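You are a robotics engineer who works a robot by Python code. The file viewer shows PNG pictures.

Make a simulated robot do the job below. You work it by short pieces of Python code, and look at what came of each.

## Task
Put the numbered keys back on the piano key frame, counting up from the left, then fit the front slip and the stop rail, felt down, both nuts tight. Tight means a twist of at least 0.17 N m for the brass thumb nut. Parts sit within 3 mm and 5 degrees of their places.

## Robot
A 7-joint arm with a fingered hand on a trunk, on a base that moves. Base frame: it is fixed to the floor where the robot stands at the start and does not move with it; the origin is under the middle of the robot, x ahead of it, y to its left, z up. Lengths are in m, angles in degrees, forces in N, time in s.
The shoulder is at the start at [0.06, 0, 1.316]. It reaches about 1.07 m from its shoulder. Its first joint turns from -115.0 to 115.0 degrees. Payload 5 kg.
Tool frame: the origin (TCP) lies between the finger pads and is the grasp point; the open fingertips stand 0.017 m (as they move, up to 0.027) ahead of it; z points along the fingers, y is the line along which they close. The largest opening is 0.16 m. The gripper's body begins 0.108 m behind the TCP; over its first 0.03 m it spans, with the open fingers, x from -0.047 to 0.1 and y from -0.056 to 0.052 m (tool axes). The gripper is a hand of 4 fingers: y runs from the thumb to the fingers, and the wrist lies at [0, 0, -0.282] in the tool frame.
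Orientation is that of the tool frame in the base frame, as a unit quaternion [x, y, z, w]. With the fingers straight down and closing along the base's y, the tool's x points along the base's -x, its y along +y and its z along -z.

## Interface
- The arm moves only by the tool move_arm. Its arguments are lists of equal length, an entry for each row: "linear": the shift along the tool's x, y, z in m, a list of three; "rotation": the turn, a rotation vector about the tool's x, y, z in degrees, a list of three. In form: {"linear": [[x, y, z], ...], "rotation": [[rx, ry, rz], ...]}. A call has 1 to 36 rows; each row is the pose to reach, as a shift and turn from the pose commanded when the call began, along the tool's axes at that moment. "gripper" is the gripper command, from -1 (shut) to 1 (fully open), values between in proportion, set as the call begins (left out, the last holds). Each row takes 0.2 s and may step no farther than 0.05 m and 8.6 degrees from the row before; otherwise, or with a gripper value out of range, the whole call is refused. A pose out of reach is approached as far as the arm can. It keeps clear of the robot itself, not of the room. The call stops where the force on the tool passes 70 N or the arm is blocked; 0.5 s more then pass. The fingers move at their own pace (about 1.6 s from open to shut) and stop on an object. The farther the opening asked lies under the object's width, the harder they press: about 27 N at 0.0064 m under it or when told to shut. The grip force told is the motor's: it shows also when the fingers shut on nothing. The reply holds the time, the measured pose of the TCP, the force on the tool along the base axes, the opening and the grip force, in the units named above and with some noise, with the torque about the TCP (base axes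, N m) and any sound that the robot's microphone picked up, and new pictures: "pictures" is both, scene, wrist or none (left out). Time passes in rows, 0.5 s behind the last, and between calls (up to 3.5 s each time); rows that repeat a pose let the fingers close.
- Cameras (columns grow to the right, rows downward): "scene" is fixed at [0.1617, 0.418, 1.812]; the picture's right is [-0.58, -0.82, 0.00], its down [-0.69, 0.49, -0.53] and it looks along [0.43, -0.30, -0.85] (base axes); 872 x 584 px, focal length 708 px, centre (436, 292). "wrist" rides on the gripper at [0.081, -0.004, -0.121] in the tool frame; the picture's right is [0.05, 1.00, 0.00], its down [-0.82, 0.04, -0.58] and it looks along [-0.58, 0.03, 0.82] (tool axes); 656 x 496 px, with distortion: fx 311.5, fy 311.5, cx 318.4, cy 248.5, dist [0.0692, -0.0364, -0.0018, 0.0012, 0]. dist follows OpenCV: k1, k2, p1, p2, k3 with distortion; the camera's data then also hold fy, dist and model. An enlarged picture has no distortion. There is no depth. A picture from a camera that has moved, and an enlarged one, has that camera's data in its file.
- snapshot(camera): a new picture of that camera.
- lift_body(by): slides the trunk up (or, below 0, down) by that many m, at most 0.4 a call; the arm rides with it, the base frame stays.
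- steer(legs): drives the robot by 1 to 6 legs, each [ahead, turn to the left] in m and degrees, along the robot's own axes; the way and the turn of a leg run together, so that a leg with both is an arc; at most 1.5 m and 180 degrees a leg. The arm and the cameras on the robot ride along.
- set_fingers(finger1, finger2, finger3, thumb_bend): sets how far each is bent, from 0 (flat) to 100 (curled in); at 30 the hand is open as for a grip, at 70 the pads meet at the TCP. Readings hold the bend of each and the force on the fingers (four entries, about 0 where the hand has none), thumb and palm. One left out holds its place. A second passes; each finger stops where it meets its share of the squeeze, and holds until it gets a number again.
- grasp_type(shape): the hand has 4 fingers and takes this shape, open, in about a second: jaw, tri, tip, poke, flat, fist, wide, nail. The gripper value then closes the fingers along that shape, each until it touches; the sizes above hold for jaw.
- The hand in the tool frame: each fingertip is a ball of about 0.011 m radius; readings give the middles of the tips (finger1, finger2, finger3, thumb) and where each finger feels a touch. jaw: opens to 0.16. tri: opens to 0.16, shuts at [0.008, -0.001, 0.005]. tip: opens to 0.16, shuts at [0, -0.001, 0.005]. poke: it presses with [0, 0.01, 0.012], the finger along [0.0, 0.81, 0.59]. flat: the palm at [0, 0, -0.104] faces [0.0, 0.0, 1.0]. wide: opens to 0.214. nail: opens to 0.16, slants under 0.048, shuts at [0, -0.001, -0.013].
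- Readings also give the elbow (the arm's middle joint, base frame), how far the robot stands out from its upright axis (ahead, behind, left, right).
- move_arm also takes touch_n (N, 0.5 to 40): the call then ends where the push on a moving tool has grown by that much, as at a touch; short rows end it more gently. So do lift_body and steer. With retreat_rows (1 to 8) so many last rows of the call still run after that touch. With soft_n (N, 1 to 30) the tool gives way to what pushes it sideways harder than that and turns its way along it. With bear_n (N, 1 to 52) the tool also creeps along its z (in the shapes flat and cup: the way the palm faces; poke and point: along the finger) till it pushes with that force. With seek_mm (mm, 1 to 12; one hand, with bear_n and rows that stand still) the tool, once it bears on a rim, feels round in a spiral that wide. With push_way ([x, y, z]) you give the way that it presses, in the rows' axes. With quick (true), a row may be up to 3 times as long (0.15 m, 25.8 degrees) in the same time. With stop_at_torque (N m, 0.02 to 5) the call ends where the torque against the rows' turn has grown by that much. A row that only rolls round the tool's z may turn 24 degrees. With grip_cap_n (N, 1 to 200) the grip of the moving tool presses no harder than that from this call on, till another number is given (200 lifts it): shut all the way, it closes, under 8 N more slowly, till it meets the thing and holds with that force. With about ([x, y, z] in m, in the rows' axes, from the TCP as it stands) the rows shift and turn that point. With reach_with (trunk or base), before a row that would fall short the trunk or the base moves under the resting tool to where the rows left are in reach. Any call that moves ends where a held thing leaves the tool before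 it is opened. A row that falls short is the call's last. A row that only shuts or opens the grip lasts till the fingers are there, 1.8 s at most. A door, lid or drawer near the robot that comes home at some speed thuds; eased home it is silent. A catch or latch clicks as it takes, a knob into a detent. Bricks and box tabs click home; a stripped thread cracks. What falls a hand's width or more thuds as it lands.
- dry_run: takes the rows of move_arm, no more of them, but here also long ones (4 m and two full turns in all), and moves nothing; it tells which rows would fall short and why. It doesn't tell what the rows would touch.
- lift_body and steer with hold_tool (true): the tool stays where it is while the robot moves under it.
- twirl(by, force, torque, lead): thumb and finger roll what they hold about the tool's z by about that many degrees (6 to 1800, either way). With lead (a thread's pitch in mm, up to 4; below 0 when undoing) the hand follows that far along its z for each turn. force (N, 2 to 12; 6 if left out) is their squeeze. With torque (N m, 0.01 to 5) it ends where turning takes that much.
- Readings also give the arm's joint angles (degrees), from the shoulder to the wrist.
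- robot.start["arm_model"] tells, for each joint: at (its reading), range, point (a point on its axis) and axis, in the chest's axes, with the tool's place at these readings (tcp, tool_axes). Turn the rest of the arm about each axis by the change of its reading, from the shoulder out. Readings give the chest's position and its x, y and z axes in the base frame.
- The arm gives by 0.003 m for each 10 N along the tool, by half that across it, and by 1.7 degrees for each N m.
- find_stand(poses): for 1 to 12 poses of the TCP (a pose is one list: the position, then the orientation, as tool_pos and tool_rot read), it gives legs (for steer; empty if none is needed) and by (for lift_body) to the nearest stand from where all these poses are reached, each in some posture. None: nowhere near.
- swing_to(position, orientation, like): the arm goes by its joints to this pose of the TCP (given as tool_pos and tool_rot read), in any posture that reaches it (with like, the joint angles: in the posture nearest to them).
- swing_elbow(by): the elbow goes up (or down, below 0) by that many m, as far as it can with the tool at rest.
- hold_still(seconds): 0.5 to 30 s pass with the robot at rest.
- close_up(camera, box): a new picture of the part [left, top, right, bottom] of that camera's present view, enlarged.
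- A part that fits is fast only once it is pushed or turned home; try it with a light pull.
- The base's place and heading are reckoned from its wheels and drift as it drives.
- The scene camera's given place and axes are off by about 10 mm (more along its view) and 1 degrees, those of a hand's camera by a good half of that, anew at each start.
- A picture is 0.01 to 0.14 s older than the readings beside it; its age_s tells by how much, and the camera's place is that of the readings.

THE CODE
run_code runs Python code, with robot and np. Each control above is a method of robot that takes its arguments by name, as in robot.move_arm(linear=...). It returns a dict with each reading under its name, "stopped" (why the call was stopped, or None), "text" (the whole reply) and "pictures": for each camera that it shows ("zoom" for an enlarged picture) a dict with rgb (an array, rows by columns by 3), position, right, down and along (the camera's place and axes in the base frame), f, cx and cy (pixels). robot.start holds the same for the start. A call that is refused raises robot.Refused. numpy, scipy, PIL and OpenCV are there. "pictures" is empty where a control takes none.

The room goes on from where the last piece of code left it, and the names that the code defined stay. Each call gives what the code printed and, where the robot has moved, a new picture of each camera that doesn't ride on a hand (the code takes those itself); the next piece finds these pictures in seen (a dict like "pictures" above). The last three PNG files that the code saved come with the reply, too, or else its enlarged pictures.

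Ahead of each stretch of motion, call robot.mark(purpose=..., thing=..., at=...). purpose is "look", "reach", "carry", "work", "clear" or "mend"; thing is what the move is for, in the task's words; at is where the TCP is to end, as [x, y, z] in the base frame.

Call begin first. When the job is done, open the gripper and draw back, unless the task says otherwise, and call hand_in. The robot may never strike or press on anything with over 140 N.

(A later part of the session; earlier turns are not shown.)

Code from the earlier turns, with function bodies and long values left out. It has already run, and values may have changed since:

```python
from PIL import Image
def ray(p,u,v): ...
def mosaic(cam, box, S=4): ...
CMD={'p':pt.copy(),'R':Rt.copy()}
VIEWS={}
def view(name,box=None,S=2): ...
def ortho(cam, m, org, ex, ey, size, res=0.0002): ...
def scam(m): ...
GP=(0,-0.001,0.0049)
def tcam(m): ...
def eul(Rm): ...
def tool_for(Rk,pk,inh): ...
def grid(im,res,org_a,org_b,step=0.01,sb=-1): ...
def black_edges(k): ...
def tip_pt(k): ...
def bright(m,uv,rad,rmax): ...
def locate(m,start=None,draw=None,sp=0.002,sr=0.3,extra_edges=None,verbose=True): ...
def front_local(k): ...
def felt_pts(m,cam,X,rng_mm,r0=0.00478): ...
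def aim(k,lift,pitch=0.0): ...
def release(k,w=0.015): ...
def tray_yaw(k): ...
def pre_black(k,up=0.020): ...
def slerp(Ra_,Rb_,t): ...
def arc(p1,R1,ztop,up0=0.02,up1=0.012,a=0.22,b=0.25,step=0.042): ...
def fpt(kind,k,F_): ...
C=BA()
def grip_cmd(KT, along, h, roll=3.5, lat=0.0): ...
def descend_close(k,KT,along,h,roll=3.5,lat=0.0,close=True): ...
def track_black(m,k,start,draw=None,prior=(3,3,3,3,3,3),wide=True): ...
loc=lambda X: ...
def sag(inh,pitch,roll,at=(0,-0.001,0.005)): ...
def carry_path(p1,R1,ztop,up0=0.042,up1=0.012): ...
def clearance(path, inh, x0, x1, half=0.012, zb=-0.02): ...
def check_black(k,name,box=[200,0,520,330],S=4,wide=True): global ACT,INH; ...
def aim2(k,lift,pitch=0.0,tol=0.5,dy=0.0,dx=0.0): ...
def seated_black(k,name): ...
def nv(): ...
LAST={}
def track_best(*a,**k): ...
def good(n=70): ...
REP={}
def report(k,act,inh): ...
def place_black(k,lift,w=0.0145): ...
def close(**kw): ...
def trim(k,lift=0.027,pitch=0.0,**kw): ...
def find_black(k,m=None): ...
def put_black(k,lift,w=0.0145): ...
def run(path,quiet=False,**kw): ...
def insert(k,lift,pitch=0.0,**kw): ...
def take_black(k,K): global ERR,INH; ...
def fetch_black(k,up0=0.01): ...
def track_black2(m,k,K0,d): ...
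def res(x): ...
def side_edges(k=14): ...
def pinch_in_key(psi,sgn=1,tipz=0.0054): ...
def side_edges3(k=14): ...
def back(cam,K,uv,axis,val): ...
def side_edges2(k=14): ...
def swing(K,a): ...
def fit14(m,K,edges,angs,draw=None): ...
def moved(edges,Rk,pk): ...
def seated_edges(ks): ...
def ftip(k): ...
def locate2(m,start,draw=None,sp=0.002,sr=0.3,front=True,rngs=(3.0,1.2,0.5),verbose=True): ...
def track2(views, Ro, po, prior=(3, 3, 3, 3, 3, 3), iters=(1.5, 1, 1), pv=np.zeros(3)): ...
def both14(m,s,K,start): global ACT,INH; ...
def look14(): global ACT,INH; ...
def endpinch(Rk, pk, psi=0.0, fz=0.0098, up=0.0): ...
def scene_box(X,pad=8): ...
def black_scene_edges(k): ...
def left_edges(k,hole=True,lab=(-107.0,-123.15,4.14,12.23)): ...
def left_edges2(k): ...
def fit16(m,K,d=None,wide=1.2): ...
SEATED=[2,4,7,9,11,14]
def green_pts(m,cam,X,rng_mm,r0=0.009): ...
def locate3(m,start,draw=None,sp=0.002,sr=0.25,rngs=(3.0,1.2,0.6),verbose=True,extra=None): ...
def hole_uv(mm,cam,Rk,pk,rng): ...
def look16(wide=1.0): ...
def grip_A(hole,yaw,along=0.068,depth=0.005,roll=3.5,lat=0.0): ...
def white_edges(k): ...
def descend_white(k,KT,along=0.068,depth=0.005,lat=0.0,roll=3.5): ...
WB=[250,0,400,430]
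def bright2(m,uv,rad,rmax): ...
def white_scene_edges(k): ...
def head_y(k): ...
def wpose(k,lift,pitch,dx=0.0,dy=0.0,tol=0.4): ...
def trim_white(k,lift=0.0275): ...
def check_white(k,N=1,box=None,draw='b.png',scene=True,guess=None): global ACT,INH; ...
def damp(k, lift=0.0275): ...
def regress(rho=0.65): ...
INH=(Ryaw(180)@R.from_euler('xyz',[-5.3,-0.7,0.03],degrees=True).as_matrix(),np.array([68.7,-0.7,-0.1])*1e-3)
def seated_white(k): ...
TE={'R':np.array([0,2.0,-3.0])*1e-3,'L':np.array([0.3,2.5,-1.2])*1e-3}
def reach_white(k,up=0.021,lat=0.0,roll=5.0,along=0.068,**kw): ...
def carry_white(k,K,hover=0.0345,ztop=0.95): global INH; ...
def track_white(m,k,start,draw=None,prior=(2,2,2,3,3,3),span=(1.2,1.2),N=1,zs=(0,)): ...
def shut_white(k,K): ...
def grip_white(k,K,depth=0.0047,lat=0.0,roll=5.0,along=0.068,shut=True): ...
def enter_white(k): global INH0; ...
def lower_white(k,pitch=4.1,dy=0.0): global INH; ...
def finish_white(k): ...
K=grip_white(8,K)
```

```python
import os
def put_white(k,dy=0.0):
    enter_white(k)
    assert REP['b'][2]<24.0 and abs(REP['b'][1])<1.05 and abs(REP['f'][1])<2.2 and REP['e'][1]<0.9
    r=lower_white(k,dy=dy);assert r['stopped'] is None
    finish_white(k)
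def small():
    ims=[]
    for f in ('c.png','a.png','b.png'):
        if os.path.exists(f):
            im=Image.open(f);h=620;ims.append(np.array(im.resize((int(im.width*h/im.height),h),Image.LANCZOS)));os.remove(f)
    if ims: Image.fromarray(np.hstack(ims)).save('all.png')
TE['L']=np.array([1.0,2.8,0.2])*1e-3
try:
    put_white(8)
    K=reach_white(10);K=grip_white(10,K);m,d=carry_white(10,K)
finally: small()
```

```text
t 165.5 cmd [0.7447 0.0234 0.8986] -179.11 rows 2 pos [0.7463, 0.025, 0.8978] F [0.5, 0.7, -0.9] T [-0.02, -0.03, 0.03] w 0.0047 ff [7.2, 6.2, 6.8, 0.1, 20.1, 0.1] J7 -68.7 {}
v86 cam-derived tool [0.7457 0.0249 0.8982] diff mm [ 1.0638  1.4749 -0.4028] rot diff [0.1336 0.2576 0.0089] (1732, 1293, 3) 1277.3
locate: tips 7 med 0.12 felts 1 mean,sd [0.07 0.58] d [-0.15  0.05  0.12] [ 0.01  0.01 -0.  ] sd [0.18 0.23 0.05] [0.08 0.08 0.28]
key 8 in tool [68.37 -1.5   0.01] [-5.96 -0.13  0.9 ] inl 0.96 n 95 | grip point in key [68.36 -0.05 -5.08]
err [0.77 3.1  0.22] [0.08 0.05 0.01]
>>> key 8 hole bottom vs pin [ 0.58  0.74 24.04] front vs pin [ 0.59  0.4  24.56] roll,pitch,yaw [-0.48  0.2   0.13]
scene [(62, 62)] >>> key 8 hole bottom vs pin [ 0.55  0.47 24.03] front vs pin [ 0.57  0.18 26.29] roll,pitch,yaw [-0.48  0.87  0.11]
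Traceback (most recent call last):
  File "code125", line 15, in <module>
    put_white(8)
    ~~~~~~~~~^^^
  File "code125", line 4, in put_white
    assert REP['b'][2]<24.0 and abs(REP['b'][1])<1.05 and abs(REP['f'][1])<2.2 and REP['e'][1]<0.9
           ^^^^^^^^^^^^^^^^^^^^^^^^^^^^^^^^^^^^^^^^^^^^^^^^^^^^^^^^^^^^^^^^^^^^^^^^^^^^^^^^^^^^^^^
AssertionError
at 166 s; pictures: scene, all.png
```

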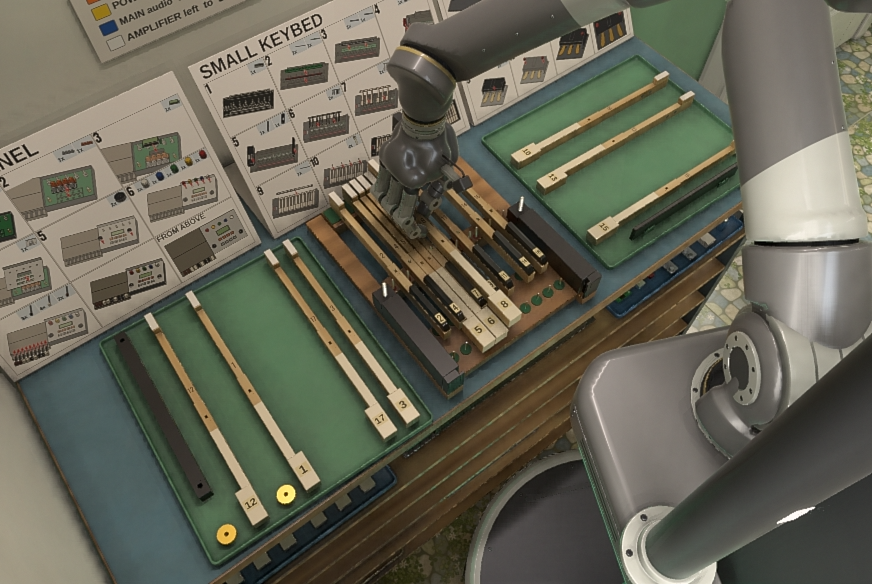

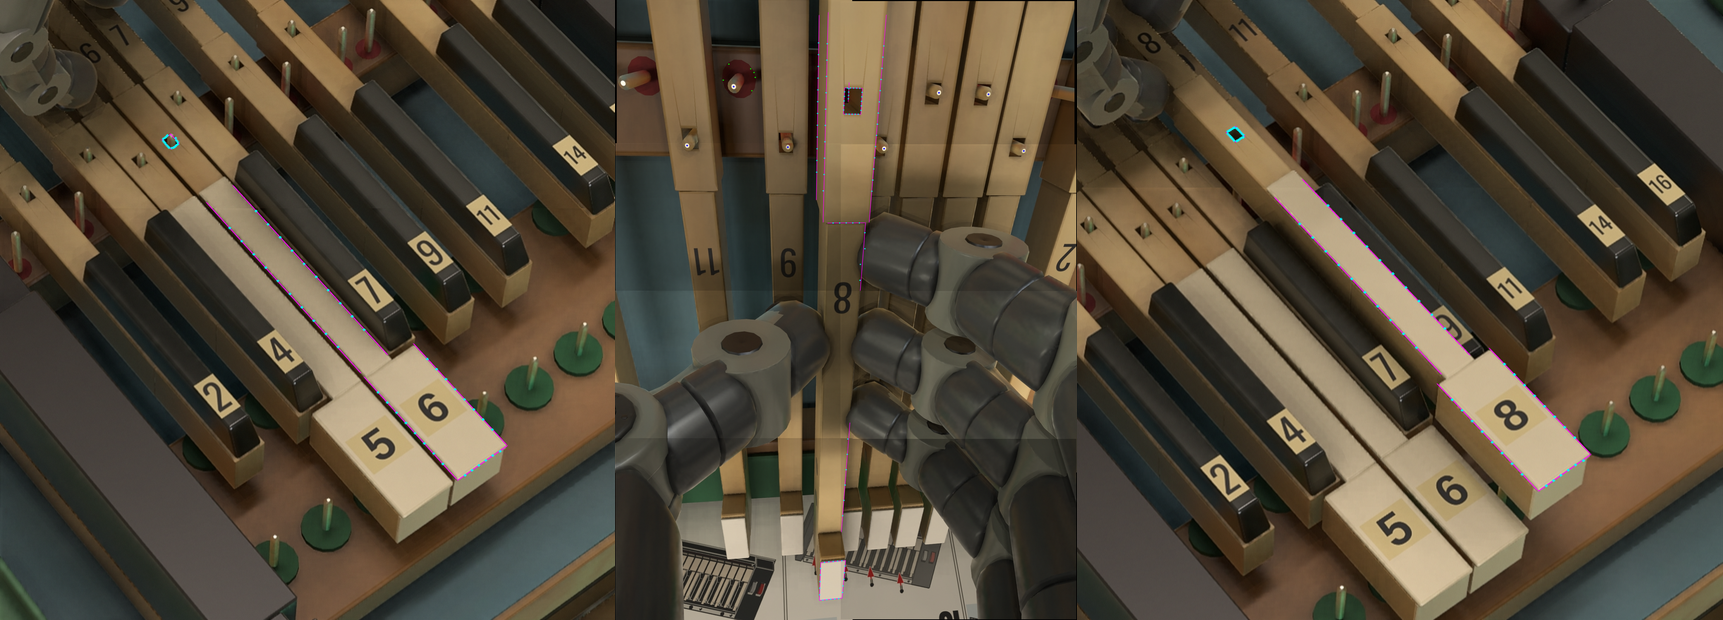

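```python
EM=np.array([0.6,2.6,-0.8])*1e-3
def put_white(k,dy=0.0):
    enter_white(k)
    dp=eul(INH0[0].T@INH[0])[1];print('pitch change in hand',dp)
    assert REP['b'][2]<24.5 and abs(REP['b'][1])<1.15 and abs(REP['b'][0])<1.7 and abs(REP['f'][1])<2.2 and dp<0.6
    r=lower_white(k,dy=dy);assert r['stopped'] is None
    finish_white(k)
try:
    r=lower_white(8);assert r['stopped'] is None
    finish_white(8)
    K=reach_white(10);K=grip_white(10,K);m,d=carry_white(10,K)
finally: small()
```

```text
final lift 0.014549019370156884
t 166.4 cmd [0.7428 0.0226 0.8946] -179.25 rows 3 pos [0.7438, 0.0254, 0.8951] F [0.0, -0.6, -0.7] T [0.02, -0.04, 0.0] w 0.0046 ff [7.2, 6.2, 6.7, 0.1, 20.0, 0.0] J7 -62.8 {}
v87 cam-derived tool [0.7442 0.0243 0.8946] diff mm [ 1.3758  1.703  -0.0009] rot diff [0.1721 0.0253 0.2929] (1732, 1293, 3) 1277.3
locate: tips 8 med 0.36 felts 1 mean,sd [0.53 0.51] d [0.15 0.03 0.16] [-0.    0.    0.01] sd [0.18 0.21 0.06] [0.07 0.07 0.26]
key 8 in tool [68.37 -1.65 -0.22] [-5.99  0.01  1.01] inl 0.92 n 92 | grip point in key [68.37 -0.02 -5.14]
err [1.04 3.68 0.19] [0.26 0.04 0.21]
>>> key 8 hole bottom vs pin [ 0.53  0.42 15.23] front vs pin [ 0.89 -0.32  5.17] roll,pitch,yaw [-0.22 -3.92  0.29]
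scene [(60, 62)] >>> key 8 hole bottom vs pin [ 0.48  0.21 15.15] front vs pin [ 0.75 -0.52  6.42] roll,pitch,yaw [-0.21 -3.4   0.28]
t 167.7 cmd [0.7428 0.0226 0.8946] -179.25 rows 1 pos [0.7438, 0.0251, 0.8949] F [-0.2, 0.1, 0.1] T [-0.04, 0.03, 0.0] w 0.0175 ff [0.0, 0.0, 0.1, 0.0, 0.1, 0.0] J7 -63.0 {'mean force': [-0.21, 0.12, 0.03]}
v88 cam-derived tool [0.7441 0.024  0.8945] diff mm [ 1.3503  1.4308 -0.1713] rot diff [0.1657 0.1342 0.3193] (1732, 1293, 3) 1277.3
key 8 in tool [67.74 -3.3  15.28] [-5.51  3.56  0.2 ] inl 0.91 n 93 | grip point in key [66.98  0.66 14.69]
>>> key 8 hole bottom vs pin [ 0.91  0.15 -0.39] front vs pin [ 0.91  0.55 -1.18] roll,pitch,yaw [ 0.31 -0.3  -0.16]
scene [(40, 53)] >>> key 8 hole bottom vs pin [ 0.55 -0.07  0.01] front vs pin [0.55 0.65 0.9 ] roll,pitch,yaw [-0.01  0.35 -0.28]
t 171.7 cmd [ 0.773  -0.4513  0.8702] 89.7 rows 18 pos [0.7716, -0.4501, 0.867] F [-0.2, 0.8, -0.6] T [0.02, 0.04, 0.01] w 0.0169 ff [0.0, 0.0, 0.1, 0.1, 0.1, 0.1] J7 -35.6 {}
v89 cam-derived tool [ 0.7722 -0.4485  0.8673] diff mm [-0.7979  2.8193 -2.891 ] rot diff [ 0.2883 -0.0529  0.0111] (1719, 662, 3) 1265.0
key 10 in tool [69.11 -0.7  22.16] [-5.1  -0.39 -0.49] inl 1.00 n 96 | grip point in key [69.23 -1.2  16.75]
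arm error [-1.8061  0.8947 -2.8279]
shift [  0.3718   0.6088 -21.7946]
t 173.1 cmd [ 0.7734 -0.4507  0.8484] 89.18 rows 3 pos [0.7748, -0.4487, 0.8464] F [-0.1, -0.4, -0.7] T [0.03, 0.0, 0.0] w 0.0169 ff [0.0, 0.1, 0.0, 0.0, 0.0, 0.1] J7 -34.4 {}
v90 cam-derived tool [ 0.773  -0.4492  0.846 ] diff mm [-0.3802  1.4893 -2.327 ] rot diff [ 0.178  -0.1181  0.1492] (1719, 662, 3) 1265.0
key 10 in tool [69.16 -0.2   1.57] [-5.19 -0.29 -0.04] inl 0.96 n 95 | grip point in key [69.14 -0.42 -3.73]
t 174.4 cmd [ 0.7734 -0.4507  0.8484] 89.18 rows 2 pos [0.7748, -0.4486, 0.8462] F [0.3, 0.1, -0.2] T [0.03, 0.01, -0.01] w 0.0058 ff [6.4, 6.2, 5.8, 0.0, 18.5, 0.0] J7 -34.4 {'mean force': [0.13, 0.0, 0.06]}
v91 cam-derived tool [ 0.773  -0.4491  0.8458] diff mm [-0.4221  1.5296 -2.5586] rot diff [ 0.1982 -0.1048  0.1395] (1719, 662, 3) 1265.0
key 10 in tool [69.1  -1.14  1.01] [-5.36 -0.4  -0.35] inl 0.98 n 92 | grip point in key [69.07  0.97 -4.3 ]
stud gap 12.8 mm, board gap 71 mm
t 178.7 cmd [ 0.7455 -0.0029  0.9115] -178.06 rows 19 pos [0.7456, -0.0014, 0.9102] F [0.8, -0.5, -1.2] T [-0.01, -0.03, 0.01] w 0.0055 ff [6.3, 5.9, 6.1, 0.0, 18.2, 0.0] J7 -72.7 {}
v92 cam-derived tool [ 0.7468 -0.0016  0.9104] diff mm [ 1.2962  1.3294 -1.0227] rot diff [ 0.0275 -0.0642 -0.1447] (1732, 1293, 3) 1277.3
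locate: tips 9 med 0.12 felts 3 mean,sd [-0.    0.47] d [-0.    0.08 -0.25] [ 0.01 -0.   -0.02] sd [0.12 0.21 0.03] [0.12 0.09 0.26]
key 10 in tool [69.26 -1.33  1.9 ] [-5.71 -1.01 -0.18] inl 0.96 n 95 | grip point in key [69.2   0.96 -4.14]
err [ 0.27  2.63 -1.29] [ 0.15  0.03 -0.15]
>>> key 10 hole bottom vs pin [-0.59  0.09 33.99] front vs pin [-0.58  0.42 33.49] roll,pitch,yaw [-0.66 -0.19 -0.13]
scene [(60, 62)] >>> key 10 hole bottom vs pin [-0.59 -0.01 34.  ] front vs pin [-0.59  0.38 34.51] roll,pitch,yaw [-0.66  0.21 -0.15]
at 179 s; pictures: scene, all.png
```

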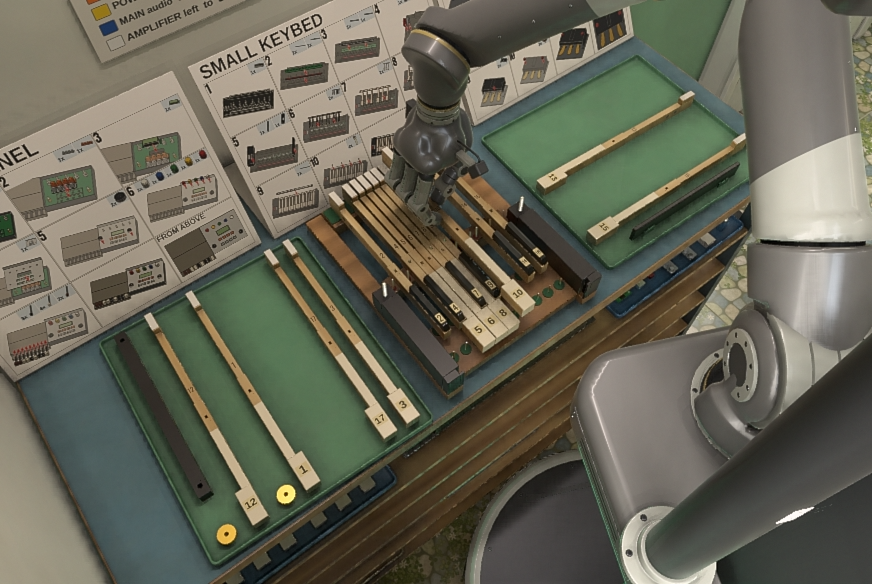

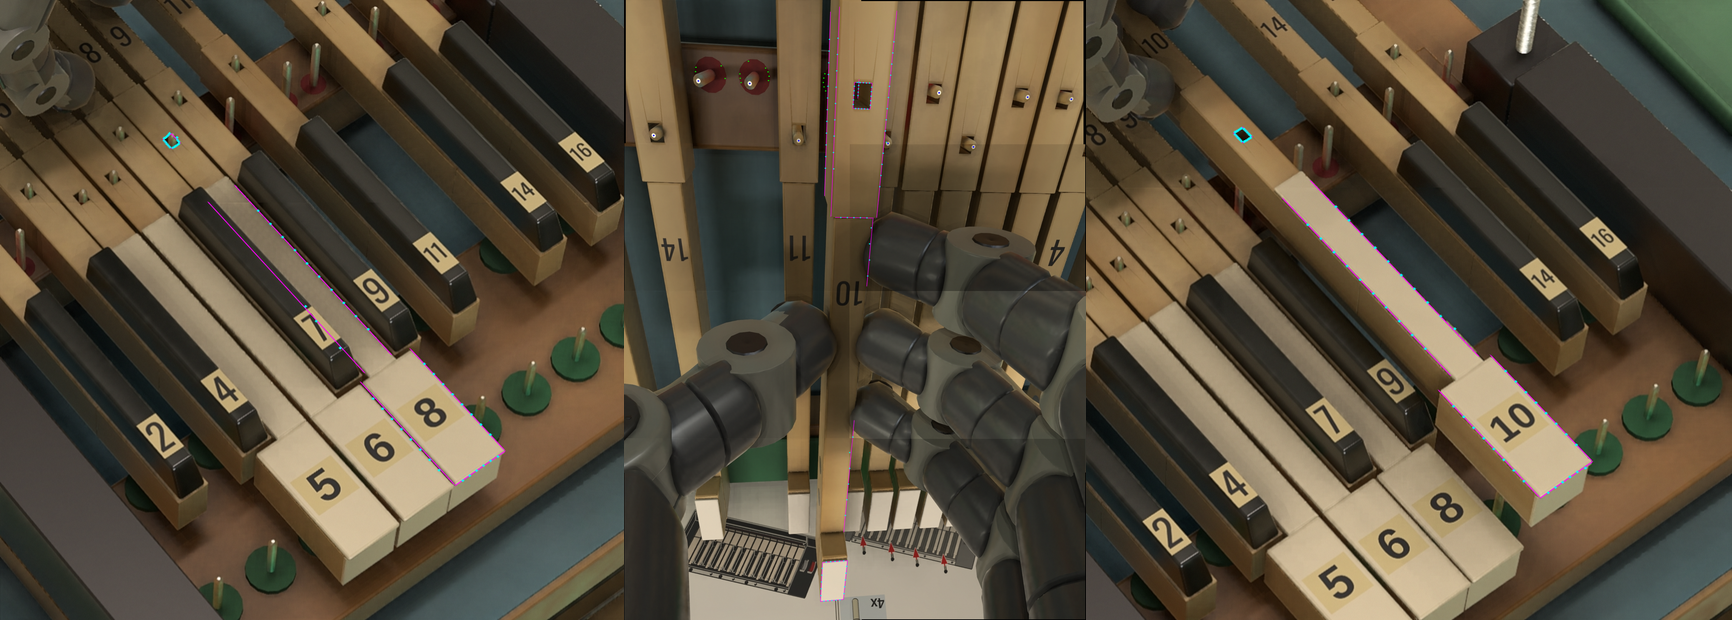

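```python
try:
    put_white(10)
finally: small()
s=mosaic('scene',[100,300,330,575],S=6);sc_=scam(s)
im=ortho(sc_,s,[0.47,0.55,0.8452],[1,0,0],[0,-1,0],(0.41,0.13),res=0.00025)
Image.fromarray(grid(im,0.00025,0.47,0.55)).save('rail.png')
```

```text
t 179.3 cmd [ 0.746  -0.003   0.8994] -178.0 rows 2 pos [0.747, -0.0015, 0.8985] F [-0.2, -1.0, -0.8] T [0.0, -0.03, 0.04] w 0.0055 ff [6.1, 6.0, 6.1, 0.0, 18.2, 0.1] J7 -72.6 {}
v93 cam-derived tool [ 0.7464 -0.0017  0.8985] diff mm [ 0.3076  1.3179 -0.9141] rot diff [ 0.2138 -0.0246 -0.1138] (1732, 1293, 3) 1277.3
locate: tips 8 med 0.13 felts 2 mean,sd [0.15 0.57] d [ 0.06  0.01 -0.12] [ 0.  0. -0.] sd [0.15 0.22 0.04] [0.08 0.07 0.26]
key 10 in tool [69.27 -1.35  1.85] [-5.78 -0.99 -0.16] inl 0.96 n 94 | grip point in key [69.2   0.97 -4.17]
err [ 0.61  2.99 -1.09] [ 0.21  0.02 -0.19]
>>> key 10 hole bottom vs pin [ 0.13  0.45 22.52] front vs pin [ 0.14  0.69 22.84] roll,pitch,yaw [-0.4   0.13 -0.09]
scene [(62, 62)] >>> key 10 hole bottom vs pin [ 0.16  0.21 22.53] front vs pin [ 0.17  0.49 23.99] roll,pitch,yaw [-0.4   0.57 -0.11]
pitch change in hand 0.01708321955093292
final lift 0.013634498416772944
t 180.4 cmd [ 0.7445 -0.0033  0.8955] -177.97 rows 3 pos [0.745, -0.001, 0.8946] F [-0.4, 0.5, -1.8] T [0.03, -0.08, -0.05] w 0.0056 ff [7.3, 5.8, 5.9, 0.0, 18.6, 0.0] J7 -67.7 {}
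v94 cam-derived tool [ 0.7445 -0.0035  0.895 ] diff mm [-0.0065 -0.254  -0.533 ] rot diff [0.0441 0.1479 0.1003] (1732, 1293, 3) 1277.3
locate: tips 9 med 0.22 felts 1 mean,sd [-0.05  0.62] d [-0.04  0.04  0.25] [-0. -0.  0.] sd [0.14 0.22 0.05] [0.07 0.06 0.25]
key 10 in tool [69.27 -0.86  1.53] [-5.63 -0.84 -0.5 ] inl 0.90 n 91 | grip point in key [69.21  0.89 -4.32]
err [ 0.05  2.3  -0.8 ] [0.15 0.04 0.16]
>>> key 10 hole bottom vs pin [-0.38 -0.42 14.28] front vs pin [-0.04 -0.29  4.34] roll,pitch,yaw [-0.3  -3.86 -0.05]
scene [(59, 61)] >>> key 10 hole bottom vs pin [-0.48 -0.56 14.2 ] front vs pin [-0.23 -0.39  5.57] roll,pitch,yaw [-0.29 -3.35 -0.07]
t 181.6 cmd [ 0.7445 -0.0033  0.8955] -177.97 rows 1 pos [0.7452, -0.001, 0.8946] F [0.3, -0.9, 0.3] T [0.03, -0.01, 0.0] w 0.0163 ff [0.0, 0.0, 0.0, 0.0, 0.1, 0.1] J7 -67.9 {'mean force': [0.31, 0.4, -0.18]}
v95 cam-derived tool [ 0.7446 -0.0035  0.8949] diff mm [ 0.0934 -0.255  -0.5928] rot diff [0.0341 0.1854 0.179 ] (1732, 1293, 3) 1277.3
key 10 in tool [68.2  -1.85 16.25] [-4.9   2.69 -0.87] inl 0.93 n 87 | grip point in key [67.57  0.64 14.65]
>>> key 10 hole bottom vs pin [ 0.4   0.08 -0.3 ] front vs pin [ 0.41  0.16 -1.08] roll,pitch,yaw [ 0.38 -0.31 -0.03]
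scene [(51, 54)] >>> key 10 hole bottom vs pin [ 0.12 -0.13 -0.01] front vs pin [0.12 0.02 0.72] roll,pitch,yaw [ 0.01  0.28 -0.06]
at 182 s; pictures: scene, all.png, rail.png
```

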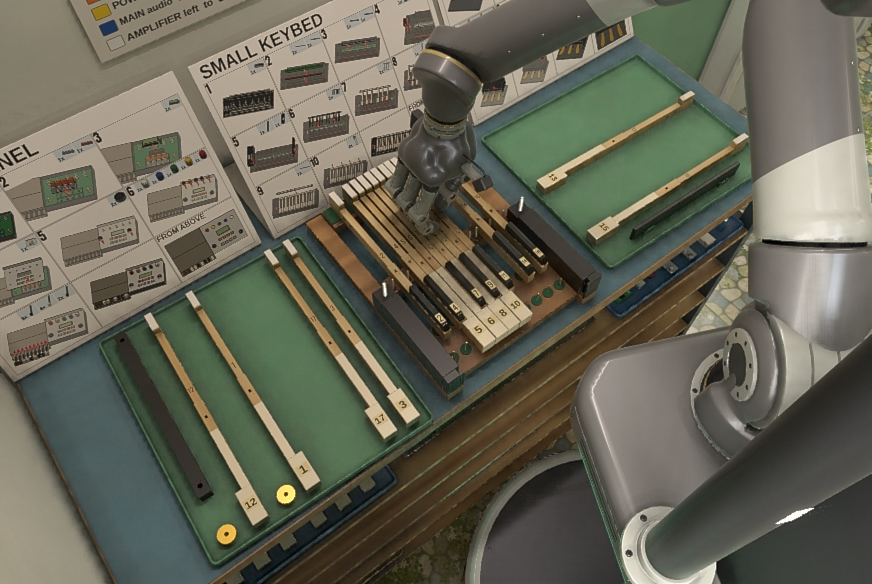

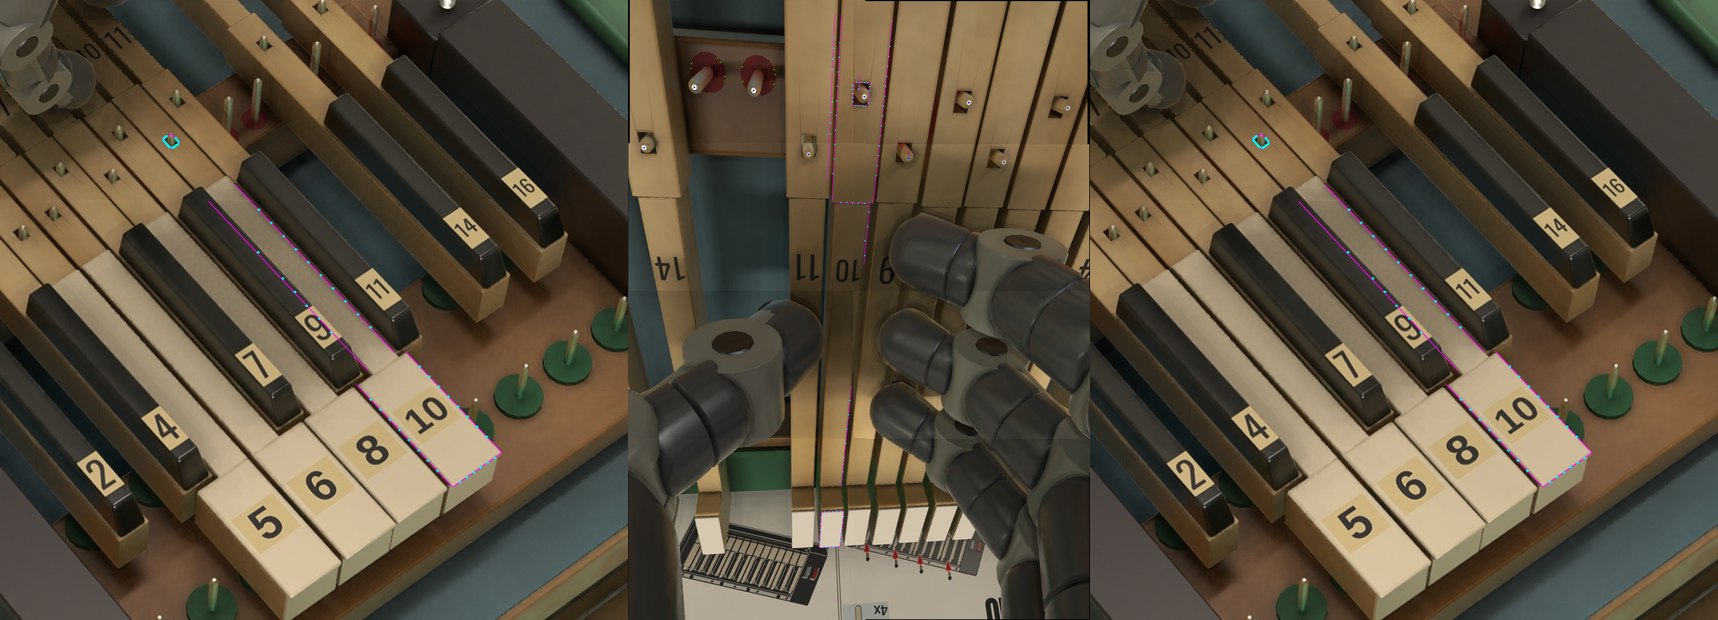

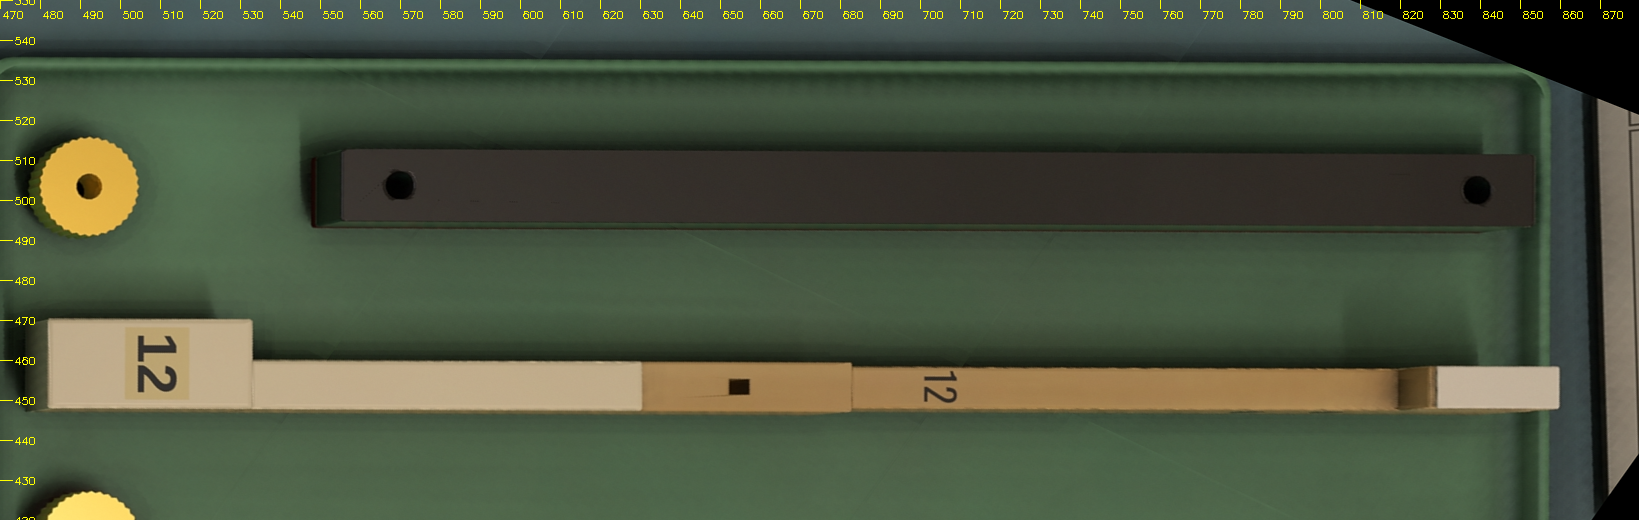

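```python
m=VIEWS['v64'];tc=tcam(m)
def onplane(cam,uv,x):
    o,dd=ray(cam,*uv);return ((o+dd*(x*1e-3-o[0])/dd[0])*1e3).round(1)
print('finger caps: f1,f2 at the same height?')
for hw in (9,10,11,12,13): print(hw,onplane(tc,(972,677),30+hw),onplane(tc,(891,967),hw),onplane(tc,(126,959),hw+2))
m=VIEWS['v60'];tc=tcam(m)
im=ortho(tc,VIEWS['v60'],[0,-0.09,-0.08],[0,1,0],[0,0,1],(0.2,0.11),res=0.0002)
m=VIEWS['v94'];tc=tcam(m)
im2=ortho(tc,m,[0.0,-0.075,-0.07],[0,1,0],[0,0,1],(0.15,0.1),res=0.00015)
Image.fromarray(grid(im2,0.00015,-0.075,-0.07,sb=1)).save('a.png')
s=mosaic('scene',[360,130,500,260],S=6);Image.fromarray(s['rgb']).save('b.png')
```

```text
finger caps: f1,f2 at the same height?
9 [39.  40.1 -6.1] [ 9.  38.7 -9.6] [ 11.  -38.3 -15.8]
10 [40.  39.  -8.8] [ 10.   38.  -11.2] [ 12.  -37.9 -17.3]
11 [ 41.   37.8 -11.5] [ 11.   37.4 -12.7] [ 13.  -37.5 -18.8]
12 [ 42.   36.6 -14.1] [ 12.   36.7 -14.2] [ 14.  -37.  -20.3]
13 [ 43.   35.5 -16.8] [ 13.   36.  -15.7] [ 15.  -36.6 -21.7]
at 182 s; pictures: a.png, b.png
```

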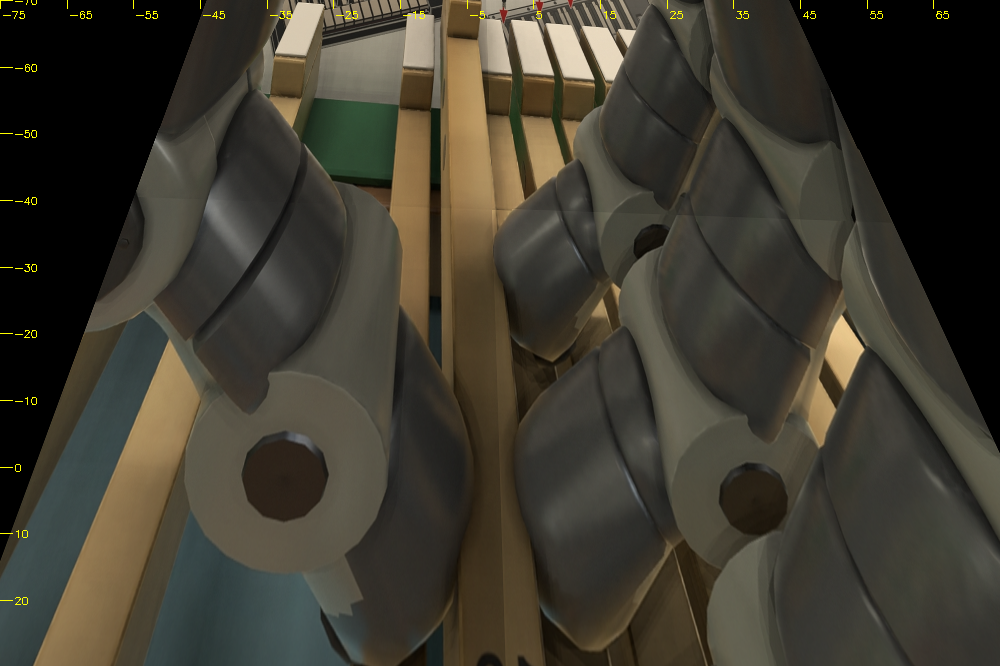

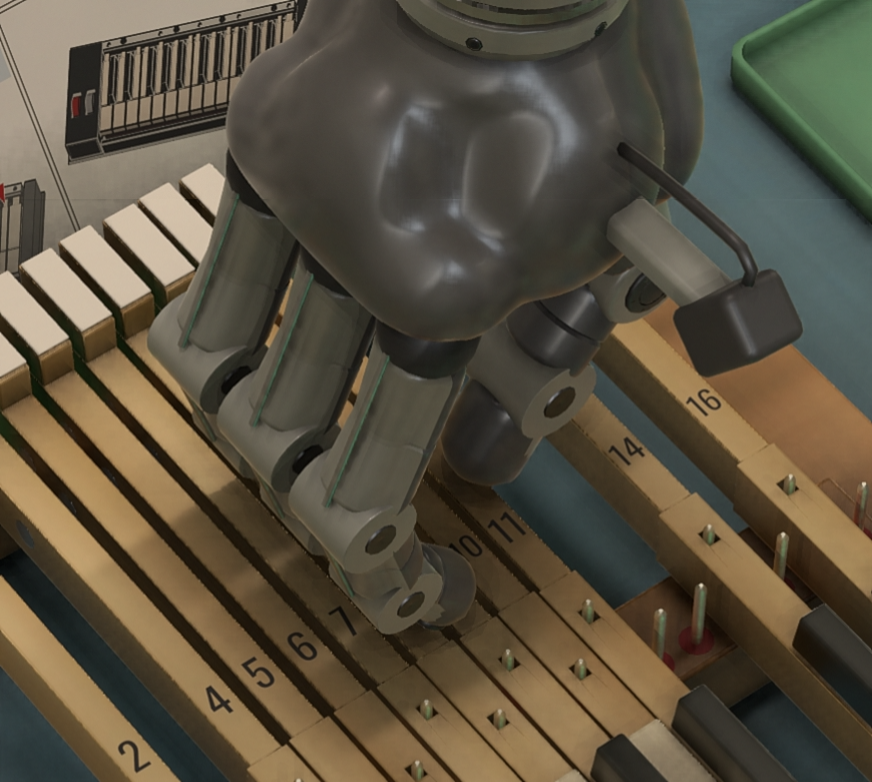

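```python
try:
    K=reach_white(12);K=grip_white(12,K);m,d=carry_white(12,K)
finally: small()
```

```text
t 185.1 cmd [0.7217 0.4506 0.8669] 179.58 rows 15 pos [0.7216, 0.4535, 0.8673] F [0.6, 0.3, 0.0] T [0.03, 0.03, 0.0] w 0.0163 ff [0.0, 0.1, 0.0, 0.0, 0.1, 0.0] J7 -45.4 {}
v96 cam-derived tool [0.7216 0.4517 0.8667] diff mm [-0.1282  1.1174 -0.2984] rot diff [ 0.2158 -0.1702  0.0148] (1719, 662, 3) 1265.0
key 12 in tool [67.32 -4.11 22.04] [-5.31  0.08  0.07] inl 0.97 n 95 | grip point in key [67.3   1.42 17.43]
arm error [0.331  4.4124 0.542 ]
shift [  0.3678  -0.7943 -21.8881]
t 186.5 cmd [0.722  0.4498 0.8451] 179.66 rows 3 pos [0.7241, 0.45, 0.8464] F [-0.7, -0.9, 0.9] T [-0.01, 0.03, 0.0] w 0.0163 ff [0.0, 0.0, 0.1, 0.1, 0.0, 0.1] J7 -45.0 {}
v97 cam-derived tool [0.7229 0.4494 0.8468] diff mm [ 0.8479 -0.363   1.7545] rot diff [ 0.1854 -0.1504 -0.0005] (1719, 662, 3) 1265.0
key 12 in tool [69.67 -0.2   0.62] [-5.37  0.07  0.07] inl 0.97 n 93 | grip point in key [69.67 -0.49 -4.25]
t 187.7 cmd [0.722  0.4498 0.8451] 179.66 rows 2 pos [0.7241, 0.4499, 0.8463] F [0.1, -0.3, -0.2] T [-0.01, 0.02, 0.0] w 0.0057 ff [6.6, 6.4, 6.5, 0.1, 19.6, 0.0] J7 -45.0 {'mean force': [-0.12, 0.16, 0.42]}
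v98 cam-derived tool [0.7229 0.4494 0.8466] diff mm [ 0.834  -0.3632  1.5451] rot diff [ 0.1835 -0.144   0.0021] (1719, 662, 3) 1265.0
key 12 in tool [69.64 -1.19  0.01] [-6.4   0.04  0.14] inl 0.97 n 92 | grip point in key [69.65  0.57 -4.82]
stud gap 19.1 mm, board gap 41 mm
t 191.5 cmd [ 0.7469 -0.0304  0.911 ] -178.58 rows 17 pos [0.7481, -0.0302, 0.9104] F [0.5, -1.4, -0.5] T [0.02, -0.03, 0.01] w 0.0057 ff [6.5, 6.4, 6.5, 0.0, 19.6, 0.0] J7 -76.1 {}
v99 cam-derived tool [ 0.7489 -0.0306  0.9117] diff mm [ 2.0399 -0.2205  0.7764] rot diff [ 0.3047  0.0634 -0.2474] (1732, 1293, 3) 1277.3
locate: tips 9 med 0.09 felts 1 mean,sd [-0.12  0.24] d [ 0.13 -0.02 -0.36] [-0.01  0.    0.02] sd [0.14 0.22 0.04] [0.13 0.09 0.26]
key 12 in tool [69.45 -1.17  0.34] [-6.57 -0.23  0.17] inl 0.97 n 93 | grip point in key [69.43  0.52 -4.81]
err [1.13 1.57 0.41] [ 0.28 -0.07 -0.26]
>>> key 12 hole bottom vs pin [ 0.52 -0.59 36.15] front vs pin [ 0.55  0.33 36.26] roll,pitch,yaw [-0.45  0.06 -0.36]
scene [(61, 62)] >>> key 12 hole bottom vs pin [ 0.52 -0.81 36.18] front vs pin [ 0.56  0.22 37.8 ] roll,pitch,yaw [-0.45  0.65 -0.4 ]
at 191 s; pictures: scene, all.png
```

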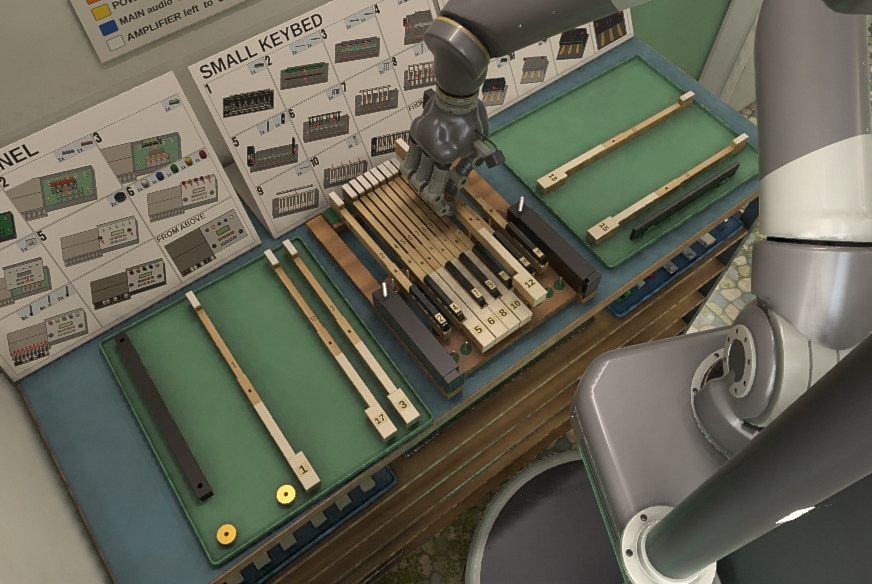

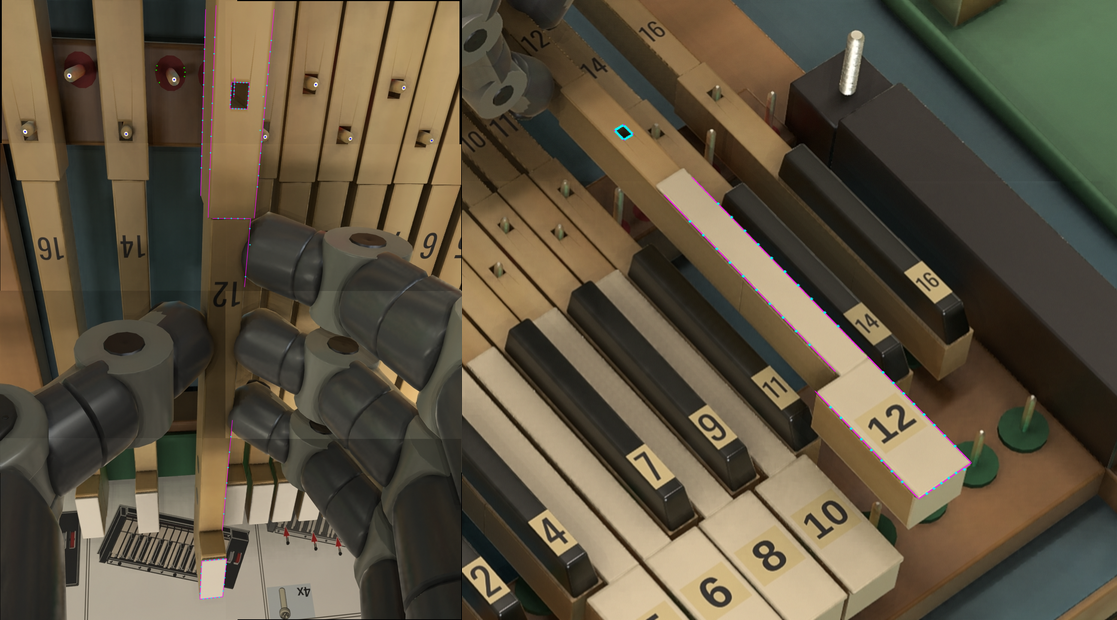

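```python
EM=np.array([0.6,2.5,-0.6])*1e-3
try:
    put_white(12)
    K=reach_white(13);K=grip_white(13,K);m,d=carry_white(13,K,ztop=0.952)
finally: small()
```

```text
t 192.1 cmd [ 0.7464 -0.0297  0.8975] -178.33 rows 2 pos [0.7466, -0.029, 0.8982] F [0.2, -0.3, 0.0] T [0.04, 0.01, 0.0] w 0.0057 ff [6.6, 6.4, 6.7, 0.0, 19.6, 0.0] J7 -75.4 {}
v100 cam-derived tool [ 0.7476 -0.0278  0.8977] diff mm [1.1582 1.8715 0.2098] rot diff [ 0.271   0.0946 -0.0833] (1732, 1293, 3) 1277.3
locate: tips 9 med 0.14 felts 0 mean,sd None d [-0.03  0.01  0.08] [-0.01  0.    0.02] sd [0.13 0.23 0.04] [0.08 0.06 0.26]
key 12 in tool [69.44 -1.28  0.23] [-6.68 -0.16  0.25] inl 0.96 n 93 | grip point in key [69.43  0.53 -4.84]
err [0.12 2.55 0.  ] [ 0.22 -0.05 -0.07]
>>> key 12 hole bottom vs pin [-0.96  0.45 22.39] front vs pin [-0.97 -0.01 22.78] roll,pitch,yaw [-0.54  0.17  0.18]
scene [(62, 62)] >>> key 12 hole bottom vs pin [-0.99  0.21 22.41] front vs pin [-1.   -0.25 24.05] roll,pitch,yaw [-0.54  0.65  0.18]
pitch change in hand 0.0584029205108569
final lift 0.014287485175195869
t 193.4 cmd [ 0.7458 -0.0304  0.8947] -178.46 rows 3 pos [0.7479, -0.03, 0.8951] F [-0.8, 0.3, -1.2] T [0.04, -0.04, -0.04] w 0.0058 ff [7.3, 6.5, 6.2, 0.0, 19.5, 0.1] J7 -70.4 {}
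v101 cam-derived tool [ 0.7475 -0.0295  0.8945] diff mm [ 1.6909  0.8779 -0.2106] rot diff [ 0.2922 -0.228   0.1712] (1732, 1293, 3) 1277.3
locate: tips 8 med 0.24 felts 2 mean,sd [0.32 0.39] d [ 0.12 -0.03  0.14] [0. 0. 0.] sd [0.16 0.22 0.06] [0.07 0.07 0.27]
key 12 in tool [69.46 -1.11 -0.01] [-6.43 -0.03  0.08] inl 0.92 n 95 | grip point in key [69.46  0.56 -4.92]
err [1.2  2.51 0.05] [ 0.31 -0.08  0.13]
>>> key 12 hole bottom vs pin [ 1.1  -0.13 14.85] front vs pin [ 1.44 -0.32  4.73] roll,pitch,yaw [-0.13 -3.93  0.07]
scene [(60, 60)] >>> key 12 hole bottom vs pin [ 0.99 -0.34 14.75] front vs pin [ 1.28 -0.46  5.4 ] roll,pitch,yaw [-0.12 -3.63  0.05]
t 194.5 cmd [ 0.7458 -0.0304  0.8947] -178.46 rows 1 pos [0.7481, -0.03, 0.8953] F [-0.1, -0.1, 0.8] T [-0.01, -0.04, 0.01] w 0.0166 ff [0.1, 0.0, 0.0, 0.0, 0.0, 0.0] J7 -70.5 {'mean force': [-0.16, 0.06, -0.2]}
v102 cam-derived tool [ 0.7477 -0.0296  0.8947] diff mm [1.8874 0.8378 0.0189] rot diff [ 0.2911 -0.1827  0.2114] (1732, 1293, 3) 1277.3
key 12 in tool [69.81 -2.52 15.06] [-6.38  3.82 -0.44] inl 0.97 n 92 | grip point in key [68.97  0.4  14.92]
>>> key 12 hole bottom vs pin [ 0.61 -0.05 -0.3 ] front vs pin [ 0.6  -0.1  -0.62] roll,pitch,yaw [ 0.05 -0.13  0.02]
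scene [(50, 54)] >>> key 12 hole bottom vs pin [ 0.37 -0.2   0.  ] front vs pin [ 0.37 -0.22  0.77] roll,pitch,yaw [0.   0.3  0.01]
t 198.6 cmd [ 0.7069 -0.4512  0.8701] 89.7 rows 18 pos [0.7083, -0.4502, 0.8674] F [-0.4, 0.0, -0.6] T [0.01, 0.0, -0.03] w 0.0166 ff [0.0, 0.0, 0.0, 0.0, 0.1, 0.2] J7 -33.7 {}
v103 cam-derived tool [ 0.7071 -0.4492  0.8675] diff mm [ 0.2637  2.0105 -2.5611] rot diff [ 0.239   0.041  -0.0014] (1719, 662, 3) 1265.0
key 13 in tool [69.25 -1.67 22.45] [-5.09 -0.3  -0.47] inl 1.00 n 96 | grip point in key [69.33 -0.29 17.22]
arm error [-0.8661  0.7562 -2.4582]
shift [ -0.1074   0.6848 -21.998 ]
t 200.0 cmd [ 0.7068 -0.4505  0.8481] 89.21 rows 3 pos [0.708, -0.4497, 0.8444] F [-0.2, 0.7, 0.2] T [0.01, -0.02, 0.02] w 0.0166 ff [0.0, 0.0, 0.0, 0.1, 0.0, 0.0] J7 -31.2 {}
v104 cam-derived tool [ 0.706  -0.4493  0.8452] diff mm [-0.7603  1.228  -2.832 ] rot diff [0.1487 0.0254 0.0225] (1719, 662, 3) 1265.0
key 13 in tool [67.9   0.67  0.3 ] [-5.15 -0.24 -0.03] inl 0.98 n 95 | grip point in key [67.88 -1.18 -5.01]
t 201.1 cmd [ 0.7068 -0.4505  0.8481] 89.21 rows 2 pos [0.7081, -0.4497, 0.8443] F [0.2, 0.0, -0.9] T [0.01, -0.02, 0.0] w 0.0059 ff [5.5, 6.4, 5.7, 0.0, 17.5, 0.1] J7 -31.1 {'mean force': [0.06, -0.41, 0.33]}
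v105 cam-derived tool [ 0.706  -0.4493  0.845 ] diff mm [-0.7446  1.2192 -3.0244] rot diff [0.1452 0.0138 0.0164] (1719, 662, 3) 1265.0
key 13 in tool [67.9  -0.57 -0.18] [-5.46 -0.34 -0.46] inl 0.98 n 93 | grip point in key [67.87  0.64 -5.45]
stud gap 10.5 mm, board gap 69 mm
t 205.4 cmd [ 0.7455 -0.044   0.9101] -177.96 rows 19 pos [0.7473, -0.0431, 0.9097] F [0.1, -0.2, -0.7] T [-0.03, -0.02, 0.0] w 0.0059 ff [5.8, 6.2, 6.0, 0.0, 17.9, 0.0] J7 -77.7 {}
v106 cam-derived tool [ 0.7467 -0.0436  0.9103] diff mm [1.1732 0.3787 0.1744] rot diff [ 0.329  -0.0324  0.1223] (1732, 1293, 3) 1277.3
locate: tips 9 med 0.17 felts 3 mean,sd [0.03 0.89] d [0.23 0.01 0.04] [ 0.   -0.   -0.01] sd [0.13 0.2  0.03] [0.11 0.09 0.25]
key 13 in tool [68.07 -0.43  0.51] [-5.59 -0.89 -0.55] inl 0.95 n 94 | grip point in key [67.99  0.61 -5.41]
err [ 1.5   2.53 -0.03] [ 0.38 -0.04  0.14]
>>> key 13 hole bottom vs pin [ 0.66  0.17 35.15] front vs pin [ 0.65  0.43 34.68] roll,pitch,yaw [-0.3  -0.19 -0.1 ]
scene [(61, 62)] >>> key 13 hole bottom vs pin [ 0.71 -0.19 35.15] front vs pin [ 0.7   0.13 35.64] roll,pitch,yaw [-0.3   0.18 -0.12]
at 205 s; pictures: scene, all.png
```

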